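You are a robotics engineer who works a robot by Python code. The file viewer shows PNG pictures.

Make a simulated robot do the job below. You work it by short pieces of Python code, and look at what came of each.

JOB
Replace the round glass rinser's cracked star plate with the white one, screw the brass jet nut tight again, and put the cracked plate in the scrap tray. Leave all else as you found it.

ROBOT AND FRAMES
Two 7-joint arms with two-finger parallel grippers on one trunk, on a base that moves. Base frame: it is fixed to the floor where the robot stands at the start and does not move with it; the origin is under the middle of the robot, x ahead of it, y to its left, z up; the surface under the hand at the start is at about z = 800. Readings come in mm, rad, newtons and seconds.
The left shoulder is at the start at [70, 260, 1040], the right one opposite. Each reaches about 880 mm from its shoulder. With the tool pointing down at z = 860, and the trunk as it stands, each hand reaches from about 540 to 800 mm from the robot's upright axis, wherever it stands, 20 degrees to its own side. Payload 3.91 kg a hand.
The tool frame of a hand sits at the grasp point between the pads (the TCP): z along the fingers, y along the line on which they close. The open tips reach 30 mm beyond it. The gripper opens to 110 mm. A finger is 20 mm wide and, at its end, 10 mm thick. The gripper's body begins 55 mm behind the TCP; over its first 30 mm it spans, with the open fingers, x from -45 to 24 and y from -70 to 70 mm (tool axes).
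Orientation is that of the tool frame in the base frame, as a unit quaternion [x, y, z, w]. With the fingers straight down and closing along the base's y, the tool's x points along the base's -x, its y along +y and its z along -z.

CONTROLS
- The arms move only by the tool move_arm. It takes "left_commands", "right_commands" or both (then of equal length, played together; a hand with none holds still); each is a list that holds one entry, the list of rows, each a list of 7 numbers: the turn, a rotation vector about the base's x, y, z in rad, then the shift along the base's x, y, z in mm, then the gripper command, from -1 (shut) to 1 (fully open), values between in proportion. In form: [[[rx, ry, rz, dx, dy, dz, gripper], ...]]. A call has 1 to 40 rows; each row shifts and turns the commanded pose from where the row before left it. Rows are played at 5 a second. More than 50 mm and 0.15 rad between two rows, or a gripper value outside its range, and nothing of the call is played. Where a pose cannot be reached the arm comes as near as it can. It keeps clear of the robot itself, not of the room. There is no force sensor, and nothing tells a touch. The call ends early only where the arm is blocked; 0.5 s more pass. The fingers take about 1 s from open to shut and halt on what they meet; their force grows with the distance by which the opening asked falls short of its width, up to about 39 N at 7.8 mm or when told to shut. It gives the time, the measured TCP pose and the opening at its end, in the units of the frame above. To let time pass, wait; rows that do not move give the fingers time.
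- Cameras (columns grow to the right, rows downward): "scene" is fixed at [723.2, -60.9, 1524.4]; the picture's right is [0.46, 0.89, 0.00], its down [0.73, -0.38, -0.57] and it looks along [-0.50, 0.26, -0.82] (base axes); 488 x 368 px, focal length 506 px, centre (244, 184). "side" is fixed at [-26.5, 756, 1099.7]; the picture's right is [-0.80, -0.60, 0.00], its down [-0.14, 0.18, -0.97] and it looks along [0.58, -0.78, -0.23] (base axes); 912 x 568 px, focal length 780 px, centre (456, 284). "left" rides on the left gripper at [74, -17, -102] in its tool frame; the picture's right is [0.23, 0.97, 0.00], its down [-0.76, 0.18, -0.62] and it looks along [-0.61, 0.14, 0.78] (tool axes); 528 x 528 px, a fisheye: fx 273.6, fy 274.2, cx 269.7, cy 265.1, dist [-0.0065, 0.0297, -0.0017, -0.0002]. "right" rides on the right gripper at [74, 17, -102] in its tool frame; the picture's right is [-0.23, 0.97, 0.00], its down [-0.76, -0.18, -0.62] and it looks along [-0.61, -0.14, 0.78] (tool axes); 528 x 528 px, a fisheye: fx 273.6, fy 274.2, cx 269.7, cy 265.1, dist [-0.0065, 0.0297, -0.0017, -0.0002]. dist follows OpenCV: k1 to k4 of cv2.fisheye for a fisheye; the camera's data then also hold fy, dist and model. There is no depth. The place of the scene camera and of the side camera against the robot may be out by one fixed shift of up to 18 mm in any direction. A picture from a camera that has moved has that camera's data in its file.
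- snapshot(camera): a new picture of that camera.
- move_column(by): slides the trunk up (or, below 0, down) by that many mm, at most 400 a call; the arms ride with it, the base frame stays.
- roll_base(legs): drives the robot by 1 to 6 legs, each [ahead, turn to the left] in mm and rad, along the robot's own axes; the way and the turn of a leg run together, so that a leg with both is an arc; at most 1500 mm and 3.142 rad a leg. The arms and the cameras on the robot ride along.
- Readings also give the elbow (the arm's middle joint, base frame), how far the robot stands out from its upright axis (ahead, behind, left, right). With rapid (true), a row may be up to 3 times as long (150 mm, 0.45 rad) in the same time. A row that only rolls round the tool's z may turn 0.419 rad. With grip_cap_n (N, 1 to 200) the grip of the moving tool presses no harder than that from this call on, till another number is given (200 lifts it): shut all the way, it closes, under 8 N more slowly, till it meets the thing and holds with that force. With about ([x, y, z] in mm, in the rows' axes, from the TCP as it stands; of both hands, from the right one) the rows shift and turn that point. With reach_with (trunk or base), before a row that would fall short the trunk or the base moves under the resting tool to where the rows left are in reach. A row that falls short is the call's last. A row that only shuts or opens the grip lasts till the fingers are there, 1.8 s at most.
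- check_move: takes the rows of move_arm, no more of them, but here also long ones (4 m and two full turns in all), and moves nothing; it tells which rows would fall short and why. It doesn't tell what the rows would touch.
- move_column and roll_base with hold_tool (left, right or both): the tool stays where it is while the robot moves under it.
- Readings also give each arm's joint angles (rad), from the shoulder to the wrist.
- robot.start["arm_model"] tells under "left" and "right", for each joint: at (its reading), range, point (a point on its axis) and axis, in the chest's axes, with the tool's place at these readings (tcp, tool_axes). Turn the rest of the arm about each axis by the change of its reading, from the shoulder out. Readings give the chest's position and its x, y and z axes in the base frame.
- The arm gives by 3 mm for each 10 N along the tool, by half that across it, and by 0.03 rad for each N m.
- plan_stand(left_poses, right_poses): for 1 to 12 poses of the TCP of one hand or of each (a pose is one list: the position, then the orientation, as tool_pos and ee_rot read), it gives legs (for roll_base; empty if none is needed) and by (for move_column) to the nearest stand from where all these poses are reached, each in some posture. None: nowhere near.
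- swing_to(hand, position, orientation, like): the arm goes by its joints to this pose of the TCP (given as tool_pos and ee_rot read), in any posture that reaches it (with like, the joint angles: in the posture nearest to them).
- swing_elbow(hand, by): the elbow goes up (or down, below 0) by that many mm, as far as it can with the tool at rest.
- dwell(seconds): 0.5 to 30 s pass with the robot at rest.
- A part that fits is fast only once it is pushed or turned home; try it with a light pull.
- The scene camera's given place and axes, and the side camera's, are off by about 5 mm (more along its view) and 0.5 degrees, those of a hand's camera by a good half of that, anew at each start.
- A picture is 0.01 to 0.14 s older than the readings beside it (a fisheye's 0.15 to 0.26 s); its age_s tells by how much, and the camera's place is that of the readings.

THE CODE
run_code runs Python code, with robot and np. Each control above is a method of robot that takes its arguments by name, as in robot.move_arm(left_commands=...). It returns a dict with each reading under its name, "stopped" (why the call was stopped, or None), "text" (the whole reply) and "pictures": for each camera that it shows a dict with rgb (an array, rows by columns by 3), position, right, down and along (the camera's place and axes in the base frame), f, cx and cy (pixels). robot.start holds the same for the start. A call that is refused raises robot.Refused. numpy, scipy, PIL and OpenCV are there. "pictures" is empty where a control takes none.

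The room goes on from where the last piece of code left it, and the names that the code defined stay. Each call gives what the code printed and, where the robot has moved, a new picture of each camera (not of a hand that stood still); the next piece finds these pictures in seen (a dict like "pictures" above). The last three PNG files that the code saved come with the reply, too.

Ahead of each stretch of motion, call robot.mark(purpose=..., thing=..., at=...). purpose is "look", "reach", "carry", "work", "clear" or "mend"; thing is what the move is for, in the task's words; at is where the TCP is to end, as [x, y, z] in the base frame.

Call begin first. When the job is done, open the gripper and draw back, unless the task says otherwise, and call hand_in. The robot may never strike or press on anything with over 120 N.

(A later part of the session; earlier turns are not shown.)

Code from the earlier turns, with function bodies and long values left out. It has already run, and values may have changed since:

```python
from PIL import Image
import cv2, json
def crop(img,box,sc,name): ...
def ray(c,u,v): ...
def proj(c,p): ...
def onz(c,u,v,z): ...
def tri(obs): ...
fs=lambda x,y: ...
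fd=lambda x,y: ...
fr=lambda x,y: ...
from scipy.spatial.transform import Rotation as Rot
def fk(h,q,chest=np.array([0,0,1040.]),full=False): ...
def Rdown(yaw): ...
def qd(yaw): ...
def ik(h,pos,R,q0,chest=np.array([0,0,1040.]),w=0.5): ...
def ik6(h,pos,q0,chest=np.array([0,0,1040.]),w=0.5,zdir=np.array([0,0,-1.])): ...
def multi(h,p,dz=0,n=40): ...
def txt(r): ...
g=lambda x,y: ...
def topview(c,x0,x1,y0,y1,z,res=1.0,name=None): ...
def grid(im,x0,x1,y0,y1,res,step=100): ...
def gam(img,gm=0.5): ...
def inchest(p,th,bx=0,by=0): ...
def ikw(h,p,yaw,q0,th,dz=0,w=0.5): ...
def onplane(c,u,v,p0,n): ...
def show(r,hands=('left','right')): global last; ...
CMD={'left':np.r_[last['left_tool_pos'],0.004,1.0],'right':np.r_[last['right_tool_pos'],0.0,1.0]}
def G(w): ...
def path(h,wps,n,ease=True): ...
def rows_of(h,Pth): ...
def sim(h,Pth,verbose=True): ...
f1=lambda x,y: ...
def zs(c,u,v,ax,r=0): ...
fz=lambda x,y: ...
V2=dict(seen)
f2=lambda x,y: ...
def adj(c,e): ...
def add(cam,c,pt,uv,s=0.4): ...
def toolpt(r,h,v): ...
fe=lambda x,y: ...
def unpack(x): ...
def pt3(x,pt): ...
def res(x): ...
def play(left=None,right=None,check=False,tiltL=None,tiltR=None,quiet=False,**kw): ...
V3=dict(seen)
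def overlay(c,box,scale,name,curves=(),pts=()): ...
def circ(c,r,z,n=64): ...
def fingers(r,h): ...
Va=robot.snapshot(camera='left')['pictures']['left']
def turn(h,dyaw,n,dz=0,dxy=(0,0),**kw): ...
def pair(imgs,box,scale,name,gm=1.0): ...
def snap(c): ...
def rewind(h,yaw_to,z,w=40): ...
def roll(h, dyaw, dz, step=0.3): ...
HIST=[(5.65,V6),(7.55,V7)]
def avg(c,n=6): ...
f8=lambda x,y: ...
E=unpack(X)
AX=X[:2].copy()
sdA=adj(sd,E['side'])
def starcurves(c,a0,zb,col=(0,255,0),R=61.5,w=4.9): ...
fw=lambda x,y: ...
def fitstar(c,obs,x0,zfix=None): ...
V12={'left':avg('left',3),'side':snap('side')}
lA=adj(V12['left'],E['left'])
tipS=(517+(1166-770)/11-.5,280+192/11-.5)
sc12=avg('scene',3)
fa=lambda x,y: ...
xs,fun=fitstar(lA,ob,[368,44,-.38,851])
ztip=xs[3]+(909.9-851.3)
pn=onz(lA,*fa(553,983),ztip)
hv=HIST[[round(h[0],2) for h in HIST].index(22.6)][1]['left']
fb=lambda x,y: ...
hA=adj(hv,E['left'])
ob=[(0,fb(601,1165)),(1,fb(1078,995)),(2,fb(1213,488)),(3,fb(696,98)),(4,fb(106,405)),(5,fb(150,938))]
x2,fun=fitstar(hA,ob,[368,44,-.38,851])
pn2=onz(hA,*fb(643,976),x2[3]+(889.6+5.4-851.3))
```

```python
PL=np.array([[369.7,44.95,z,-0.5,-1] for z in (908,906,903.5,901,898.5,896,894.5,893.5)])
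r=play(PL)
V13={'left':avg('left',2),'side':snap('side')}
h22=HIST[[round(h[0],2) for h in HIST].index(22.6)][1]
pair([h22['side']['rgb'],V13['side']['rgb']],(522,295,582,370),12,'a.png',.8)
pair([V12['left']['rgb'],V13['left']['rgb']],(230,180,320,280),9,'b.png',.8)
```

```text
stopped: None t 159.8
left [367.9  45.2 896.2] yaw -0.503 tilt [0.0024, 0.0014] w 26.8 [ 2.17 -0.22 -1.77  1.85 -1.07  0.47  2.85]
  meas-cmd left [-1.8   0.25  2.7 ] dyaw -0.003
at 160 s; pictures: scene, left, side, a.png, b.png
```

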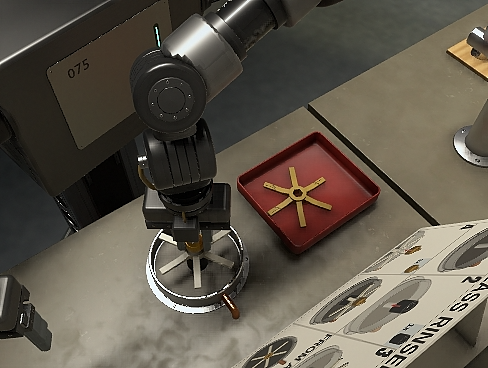

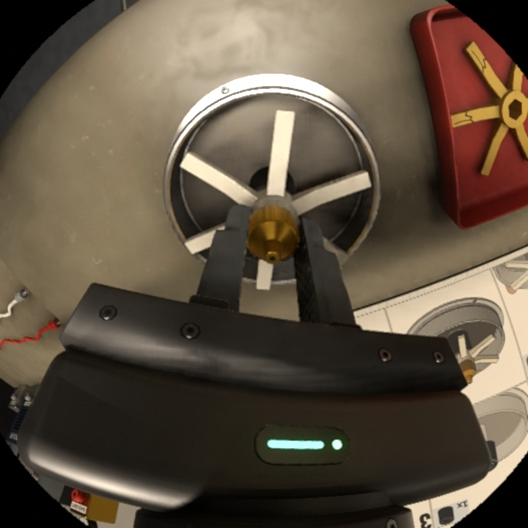

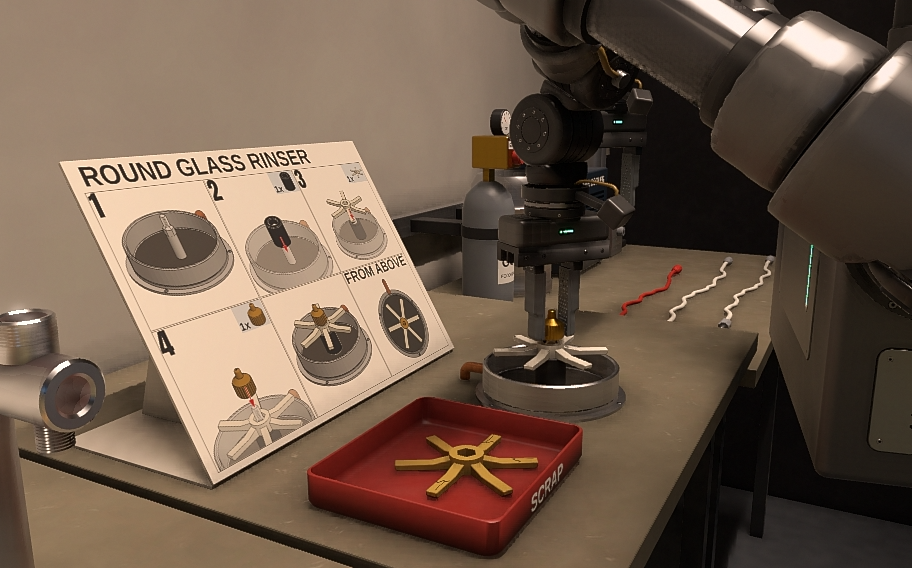

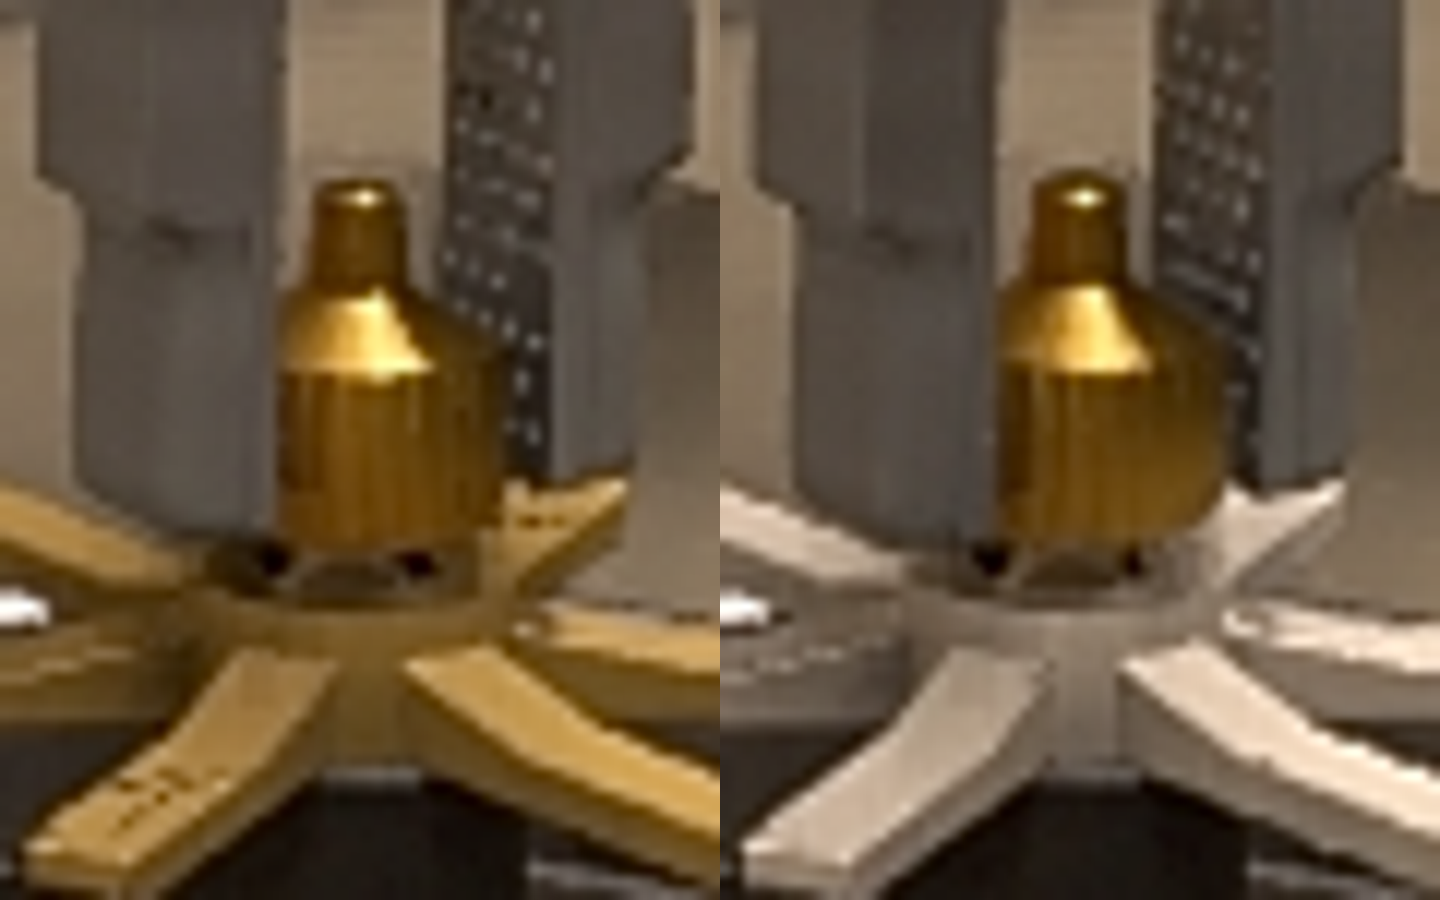

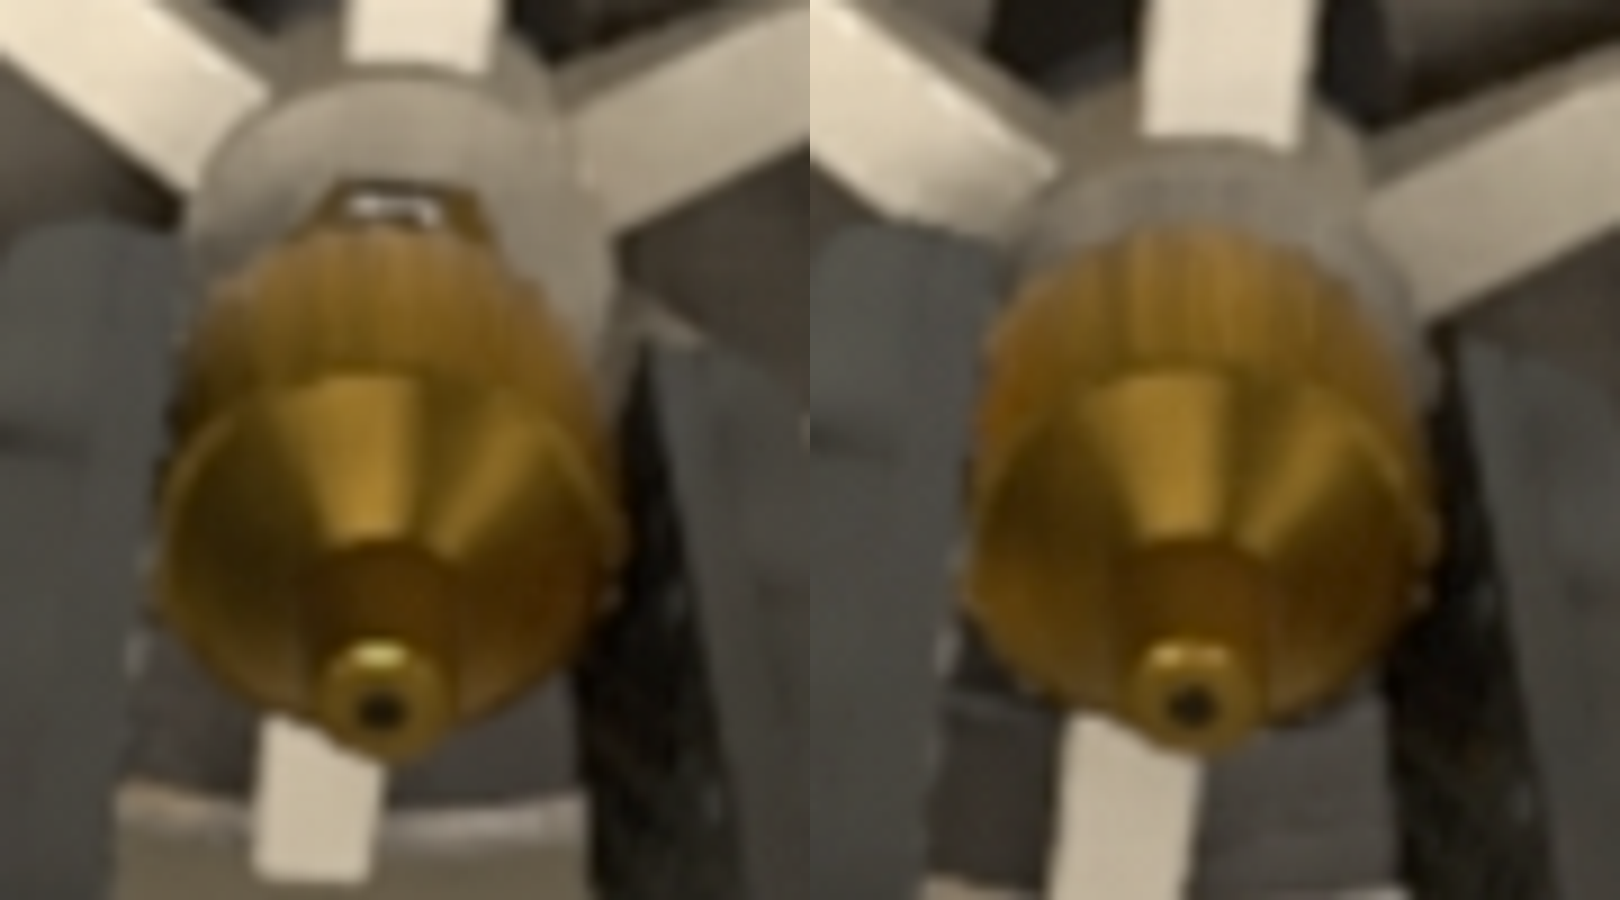

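```python
robot.mark(purpose='work',thing='brass jet nut',at=[368,44,892])
r=turn('left',-5.65,39,dz=-1.5,dxy=(-0.9,-0.5),check=True)
BACK=5.65
H2=[(BACK,{c:snap(c) for c in('left','side')})]
pair([V13['side']['rgb'],H2[-1][1]['side']['rgb'],V2['side']['rgb']],(527,300,577,370),10,'a.png',.8)
pair([V13['left']['rgb'],H2[-1][1]['left']['rgb']],(230,180,320,280),9,'b.png',.8)
```

```text
stopped: None t 168.0
left [368.2  43.4 894.7] yaw 0.128 tilt [0.0039, 0.0023] w 26.8 [ 2.38 -0.28 -2.01  1.89 -0.68  0.54 -2.7 ]
  meas-cmd left [-0.6  -1.05  2.7 ] dyaw -0.005
at 168 s; pictures: scene, left, side, a.png, b.png
```

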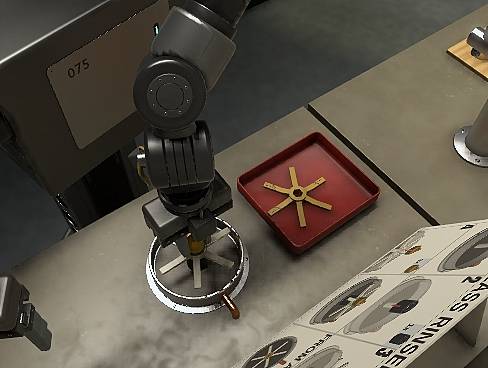

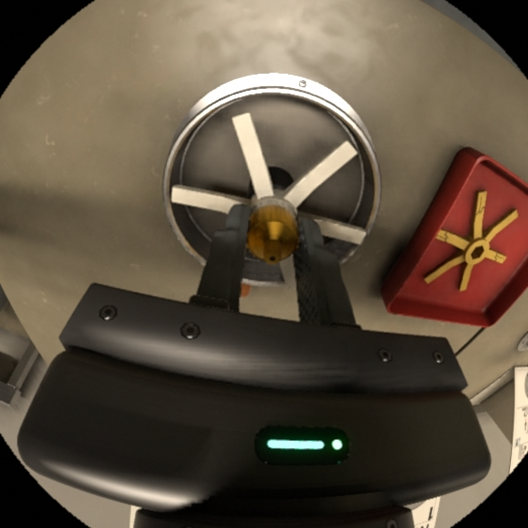

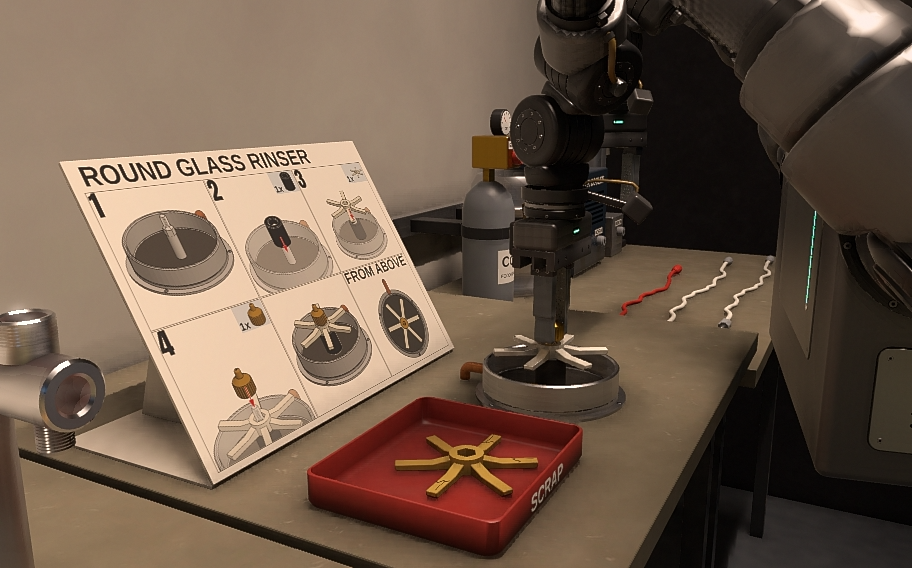

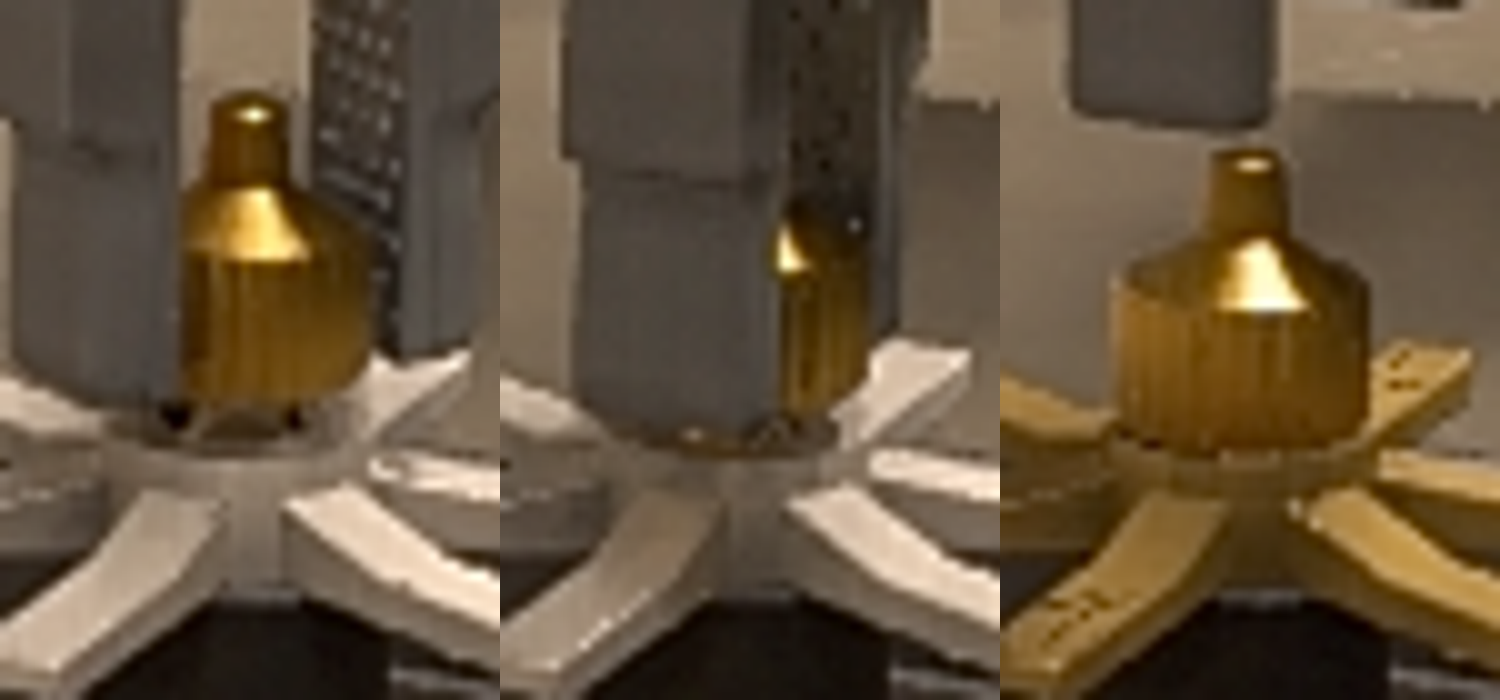

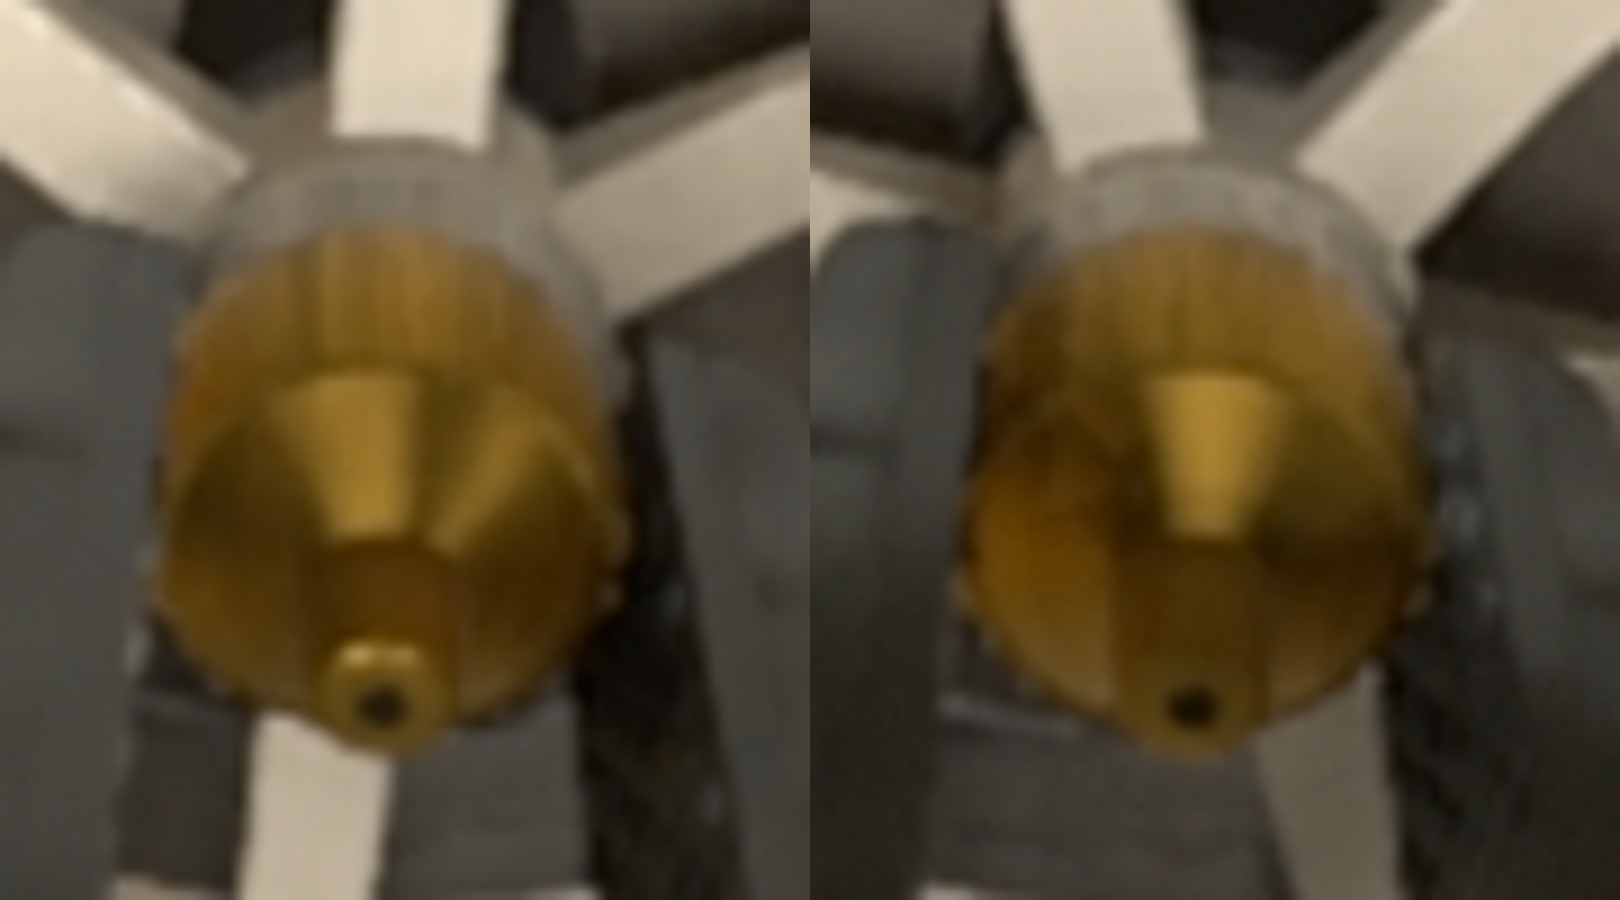

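```python
def rewind2(h,yaw_to,z,relax=1.2,w=40):
    c=CMD[h].copy();s=np.sign(yaw_to-c[3])
    a=c.copy();a[2]+=relax
    b=a.copy();b[4]=G(w)
    b2=b.copy();b2[2]=z;b2[3]+=s*0.14
    n=int(np.ceil(abs(yaw_to-b2[3])/0.38))+1
    v=np.ones(n);v[-1]=.5;v[0]=.75;t=np.cumsum(v)/v.sum()
    mid=np.repeat(b2[None],n,0);mid[:,3]=b2[3]+t*(yaw_to-b2[3])
    e=mid[-1].copy();e2=e.copy();e2[4]=-1
    return play(**{h:np.vstack([a,b,b2,mid,e,e2])})
for zc in (896.2,894.9):
    r=rewind2('left',-0.5,zc)
    H2.append((BACK,{c:snap(c) for c in('left','side')}))
    r=turn('left',-5.65,39,dz=-1.6);BACK+=5.65
    H2.append((BACK,{c:snap(c) for c in('left','side')}))
print(BACK)
pair([h[1]['side']['rgb'] for h in H2[1:]]+[V2['side']['rgb']],(532,300,572,370),8,'a.png',.8)
pair([h[1]['left']['rgb'] for h in H2[1:]],(238,185,308,275),6,'b.png',.8)
```

```text
stopped: None t 173.3
left [368.1  43.8 898.4] yaw -0.497 tilt [0.0024, 0.0014] w 27.1 [ 2.07 -0.21 -1.65  1.83 -1.26  0.42  2.81]
  meas-cmd left [-0.7  -0.65  2.2 ] dyaw 0.003
stopped: None t 182.0
left [368.3  44.7 897.8] yaw 0.134 tilt [0.002, 0.0001] w 27.1 [ 2.39 -0.27 -2.    1.88 -0.69  0.55 -2.69]
  meas-cmd left [-0.5   0.25  3.2 ] dyaw 0.001
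stopped: None t 187.2
left [368.2  44.7 900.3] yaw -0.505 tilt [0.0019, -0.0005] w 27.1 [ 2.08 -0.2  -1.65  1.83 -1.25  0.43  2.8 ]
  meas-cmd left [-0.6   0.25  5.4 ] dyaw -0.005
stopped: None t 195.5
left [367.2  44.7 898.4] yaw 0.130 tilt [0.0019, 0.0021] w 27.1 [ 2.38 -0.27 -2.    1.88 -0.69  0.55 -2.7 ]
  meas-cmd left [-1.6   0.25  5.1 ] dyaw -0.003
16.950000000000003
at 195 s; pictures: scene, left, side, a.png, b.png
```

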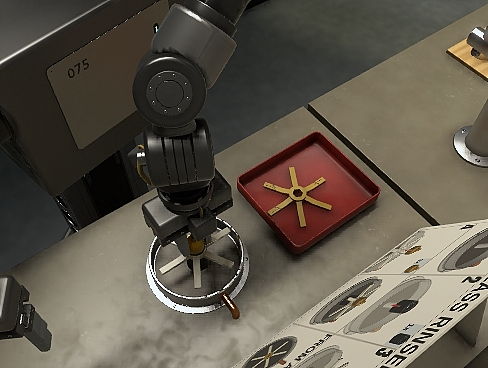

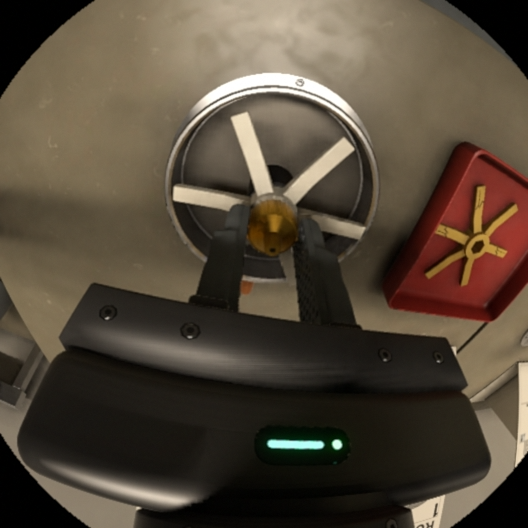

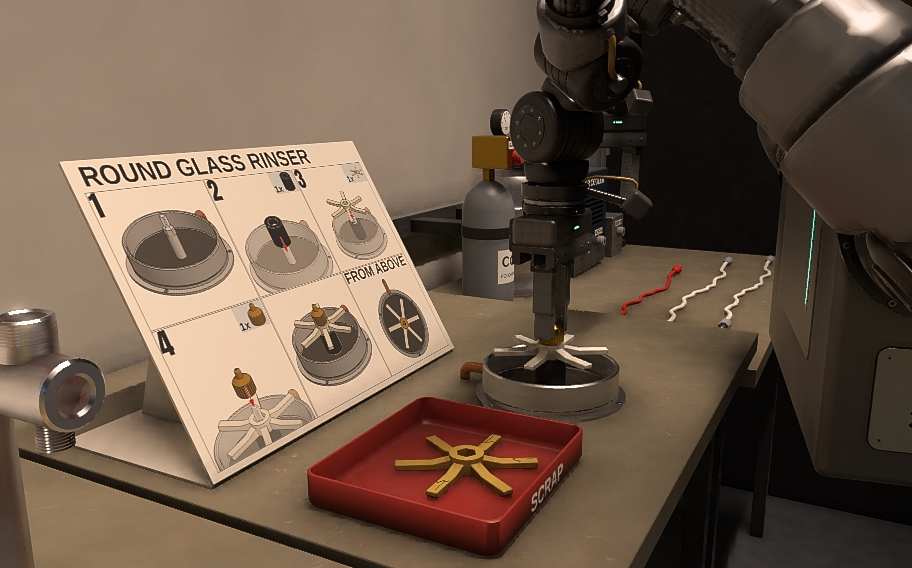

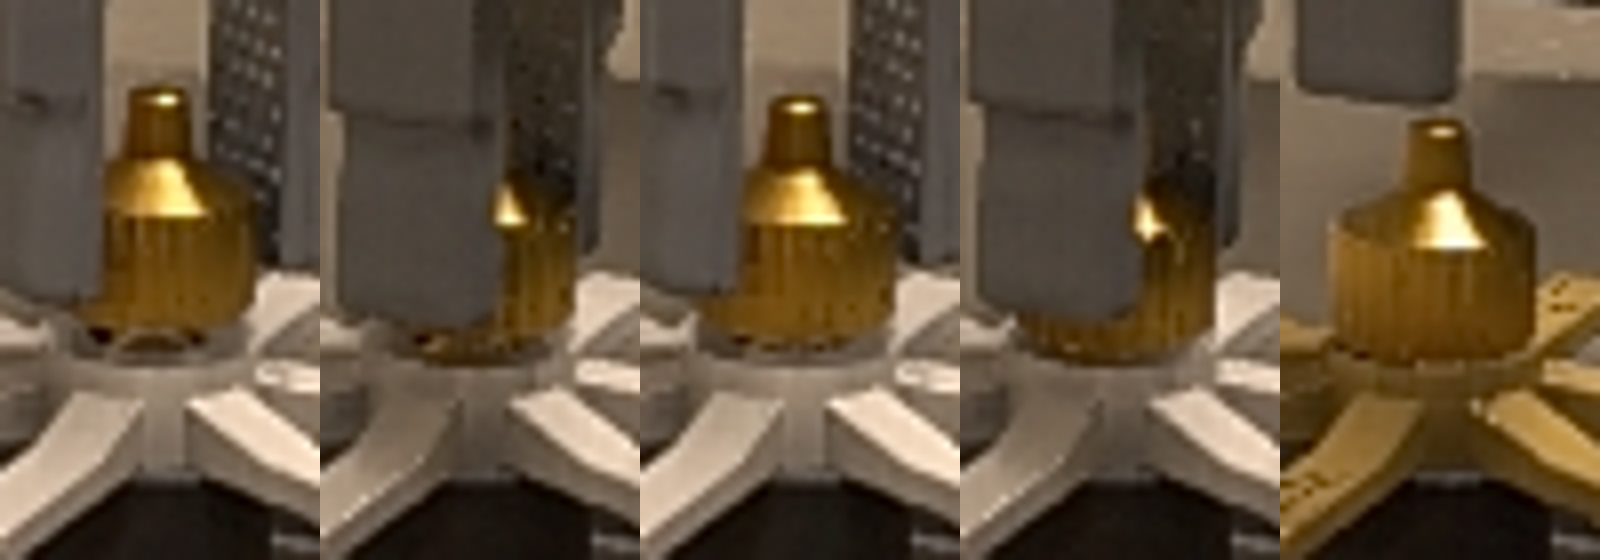

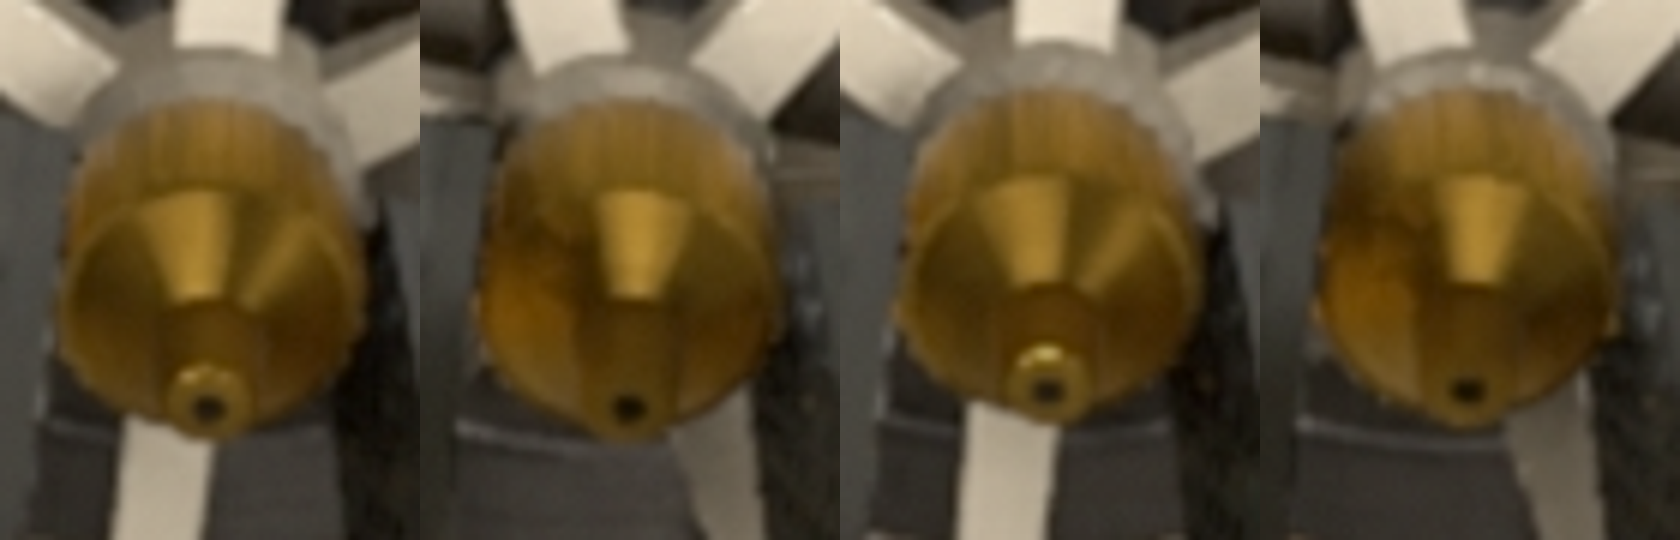

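```python
CMD['left'][2]=898.2
r=rewind2('left',-0.5,894.6,relax=0)
H2.append((BACK,{c:snap(c) for c in('left','side')}))
r=turn('left',-5.65,39,dz=-1.4);BACK+=5.65
H2.append((BACK,{c:snap(c) for c in('left','side')}))
print(BACK)
pair([h[1]['side']['rgb'] for h in H2[-2:]]+[V3['side']['rgb'],V2['side']['rgb']],(532,300,572,370),10,'a.png',.8)
pair([h[1]['left']['rgb'] for h in H2[-2:]]+[Va['rgb']],(238,185,308,275),8,'b.png',.8)
```

```text
stopped: None t 200.6
left [369.6  44.7 895.8] yaw -0.499 tilt [-0.001, -0.0039] w 26.4 [ 2.07 -0.21 -1.67  1.83 -1.24  0.42  2.81]
  meas-cmd left [0.8  0.25 1.2 ] dyaw 0.001
stopped: None t 209.3
left [368.5  43.9 896. ] yaw 0.132 tilt [0.0, 0.0] w 26.4 [ 2.39 -0.28 -2.02  1.88 -0.67  0.55 -2.69]
  meas-cmd left [-0.3  -0.55  2.8 ] dyaw -0.001
22.6
at 209 s; pictures: scene, left, side, a.png, b.png
```

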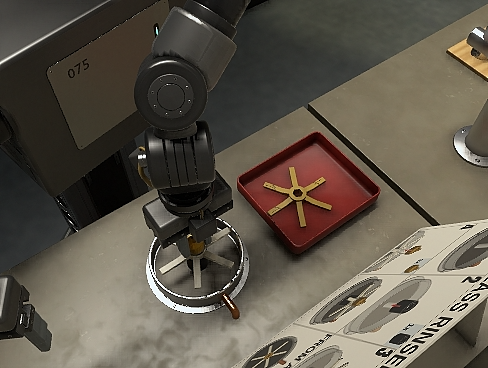

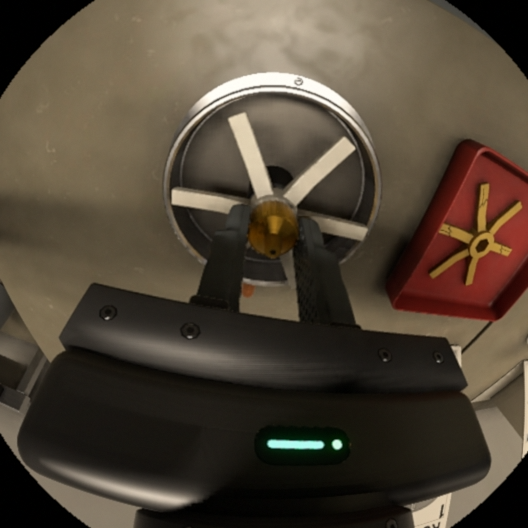

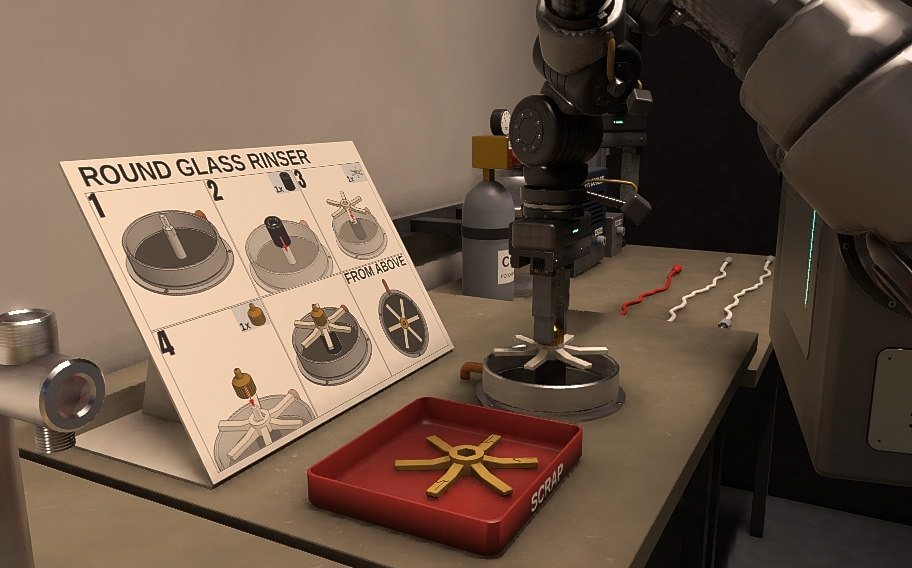

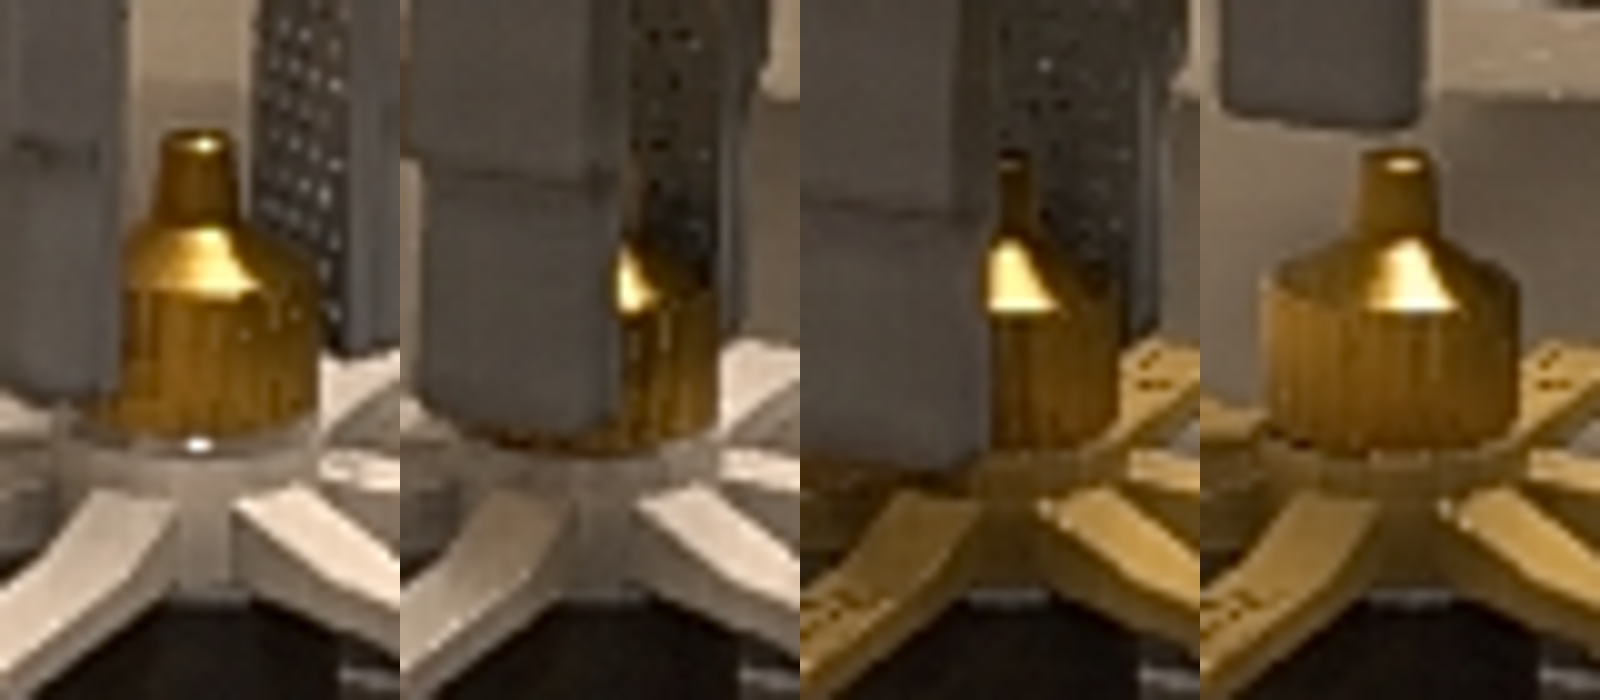

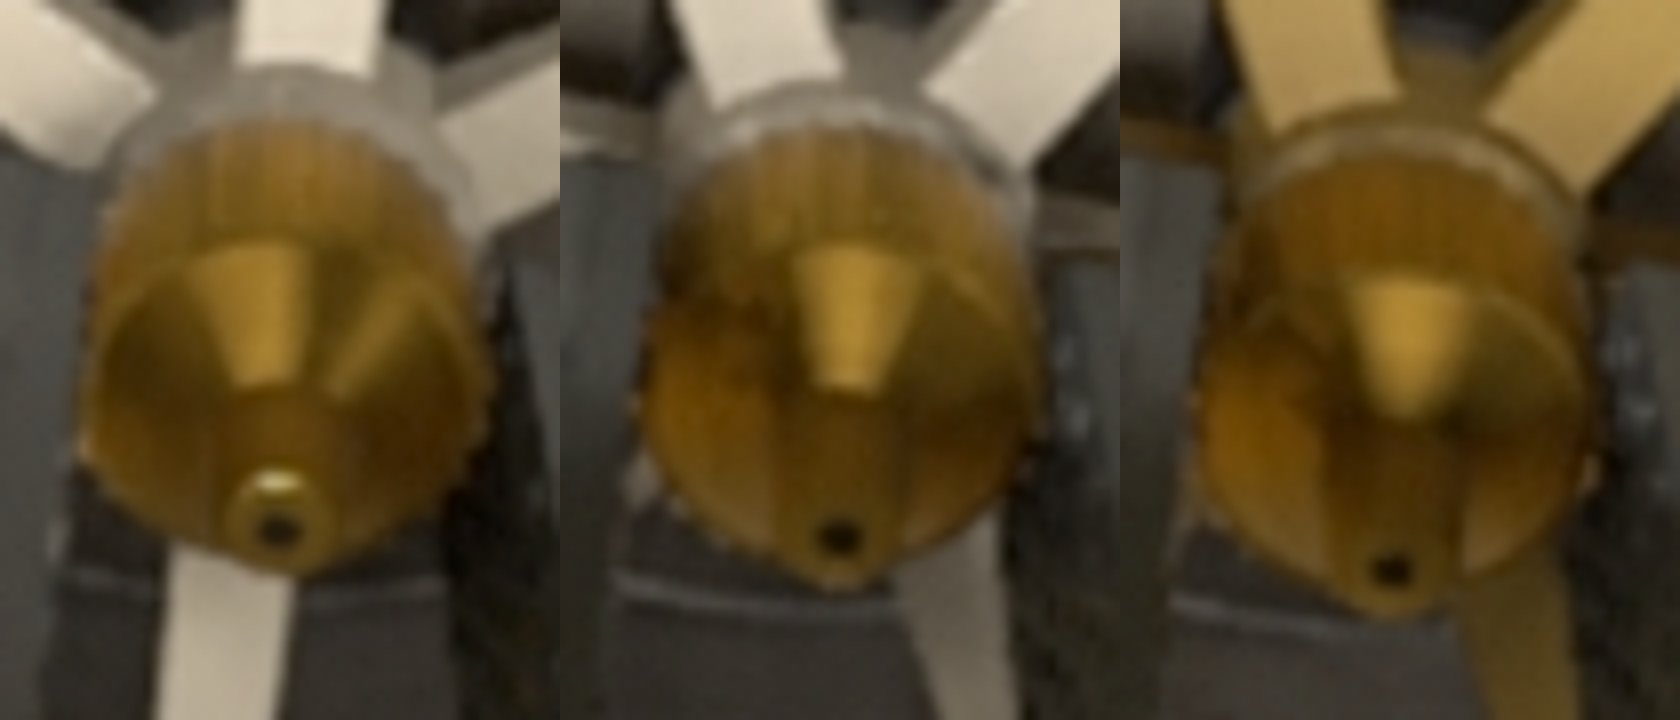

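```python
CMD['left'][2]=895.4
r=rewind2('left',-1.9,892.6,relax=0)
def lag(r,h='left'):
    R=Rot.from_quat(r[h+'_ee_rot']).as_matrix();return (np.arctan2(-R[1,0],-R[0,0])-CMD[h][3]+np.pi)%(2*np.pi)-np.pi
H3=[(BACK,lag(r),{c:snap(c) for c in('left','side','scene')})]
for d in (1.2,0.6,0.45,0.45,0.45):
    r=turn('left',-d,int(np.ceil(d/0.12)),dz=-d*0.2);BACK+=d
    H3.append((BACK,lag(r),{c:snap(c) for c in('left','side','scene')}))
    if lag(r)>0.014 or r['stopped']: print('resistance');break
print([(round(h[0],2),round(h[1],3)) for h in H3])
pair([h[2]['side']['rgb'] for h in H3],(532,305,572,360),7,'a.png',.8)
pair([h[2]['left']['rgb'] for h in H3],(242,190,304,268),5,'b.png',.8)
```

```text
stopped: None t 213.8
left [368.6  43.7 894. ] yaw -1.905 tilt [0.0, 0.0] w 26.5 [ 2.08 -0.21 -1.68  1.84 -1.22  0.42  1.41]
  meas-cmd left [-0.2  -0.75  1.4 ] dyaw -0.005
stopped: None t 216.2
left [368.7  44.3 894.1] yaw -3.104 tilt [0.0, -0.002] w 26.5 [ 2.18 -0.22 -1.79  1.85 -1.05  0.47  0.25]
  meas-cmd left [-0.1  -0.15  1.74] dyaw -0.004
stopped: None t 217.7
left [368.6  44.  894. ] yaw 2.580 tilt [-0.0038, 0.0011] w 26.5 [ 2.22 -0.23 -1.83  1.86 -0.98  0.48 -0.33]
  meas-cmd left [-0.2  -0.45  1.76] dyaw -0.003
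stopped: None t 218.8
left [368.7  43.2 893.4] yaw 2.125 tilt [-0.0017, 0.001] w 26.5 [ 2.26 -0.24 -1.88  1.86 -0.9   0.51 -0.76]
  meas-cmd left [-0.1  -1.25  1.25] dyaw -0.008
stopped: None t 220.2
left [367.1  44.1 893.5] yaw 1.681 tilt [-0.0013, -0.0015] w 26.5 [ 2.29 -0.24 -1.92  1.87 -0.84  0.51 -1.19]
  meas-cmd left [-1.7  -0.35  1.44] dyaw -0.002
stopped: None t 221.5
left [367.1  44.3 893.5] yaw 1.233 tilt [-0.0016, -0.0012] w 26.4 [ 2.34 -0.26 -1.97  1.88 -0.76  0.53 -1.61]
  meas-cmd left [-1.7  -0.15  1.53] dyaw -0.001
[(22.6, np.float64(-0.005)), (23.8, np.float64(-0.004)), (24.4, np.float64(-0.003)), (24.85, np.float64(-0.008)), (25.3, np.float64(-0.002)), (25.75, np.float64(-0.001))]
at 221 s; pictures: scene, left, side, a.png, b.png
```

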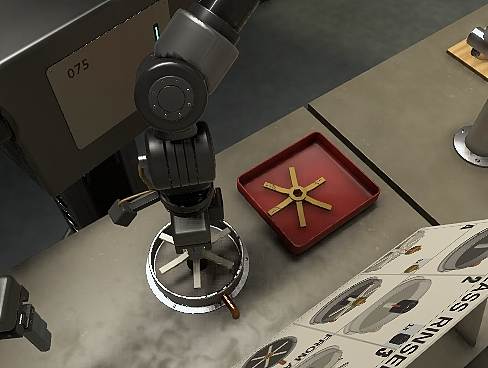

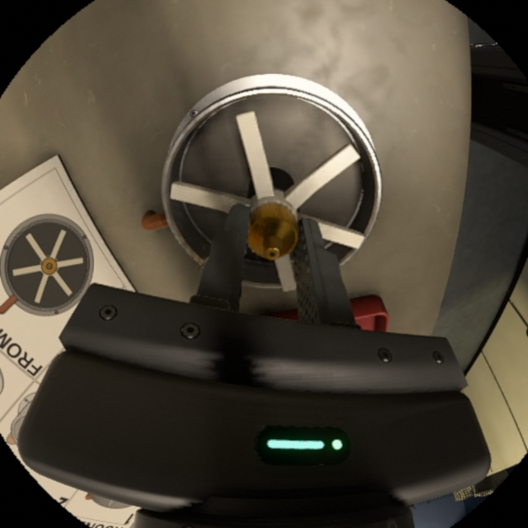

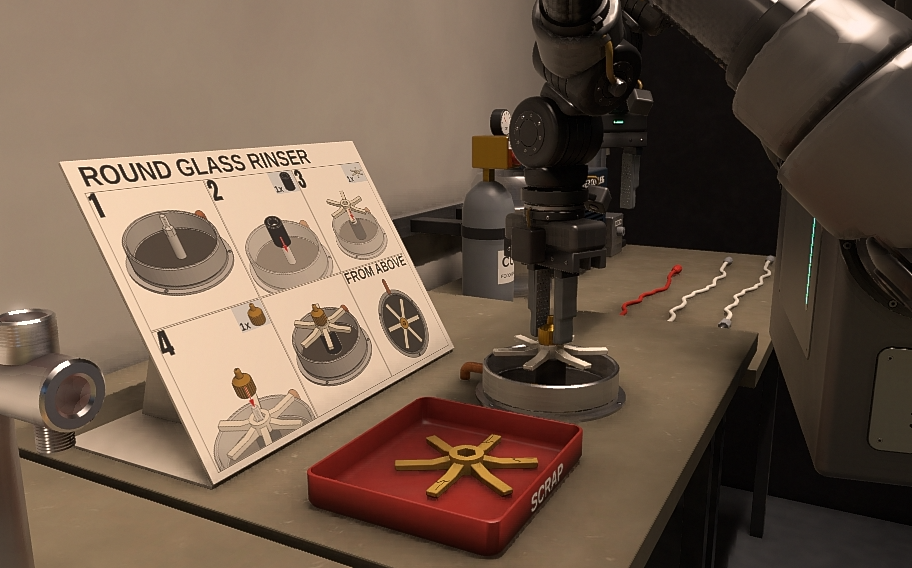

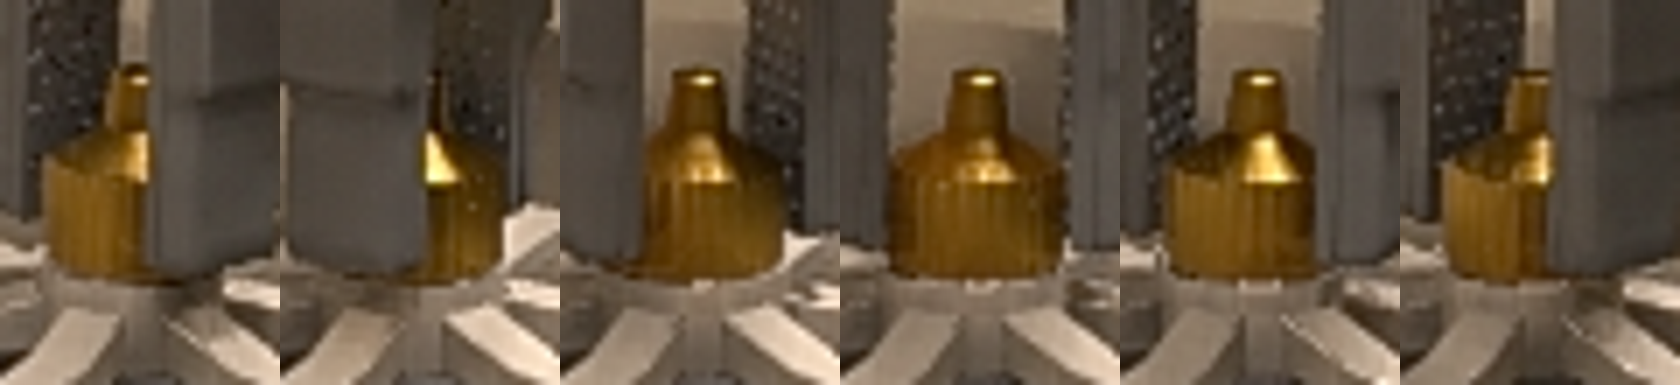

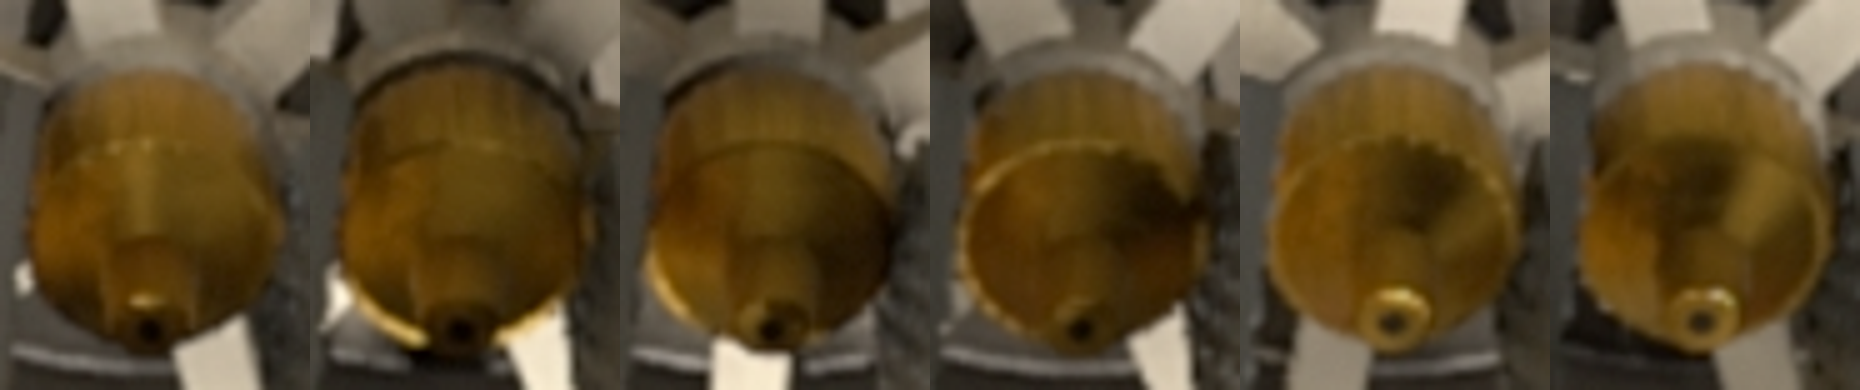

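```python
pair([h[2]['side']['rgb'] for h in H3[2:]]+[V2['side']['rgb']],(537,322,567,348),12,'a.png',.7)
def unwrap(c,E_,z,r_=13.3,ang=None,center=None):
    cA=adj(c,E_);ctr=AX if center is None else center
    P3=np.array([[ctr[0]+r_*np.cos(a),ctr[1]+r_*np.sin(a),zz] for zz in z for a in ang])
    uv=proj(cA,P3).reshape(len(z),len(ang),2).astype(np.float32)
    return cv2.remap(c['rgb'].astype(np.float32),uv[...,0],uv[...,1],cv2.INTER_CUBIC)
ang=np.radians(np.arange(119-70,119+70,0.25));zz=np.arange(877,859,-0.25)
rows_=[unwrap(h[2]['side'],E['side'],zz,ang=ang) for h in H3]+[unwrap(V2['side'],E['side'],zz,ang=ang)]
im=np.vstack([np.clip((r_-r_.mean())*2.2+110,0,255) for r_ in rows_]).astype(np.uint8)
Image.fromarray(im).resize((im.shape[1]*2,im.shape[0]*2)).save('b.png')
pair([h[2]['left']['rgb'] for h in H3[3:]],(244,195,302,268),10,'c.png',.7)
```

```text
at 221 s; pictures: a.png, b.png, c.png
```

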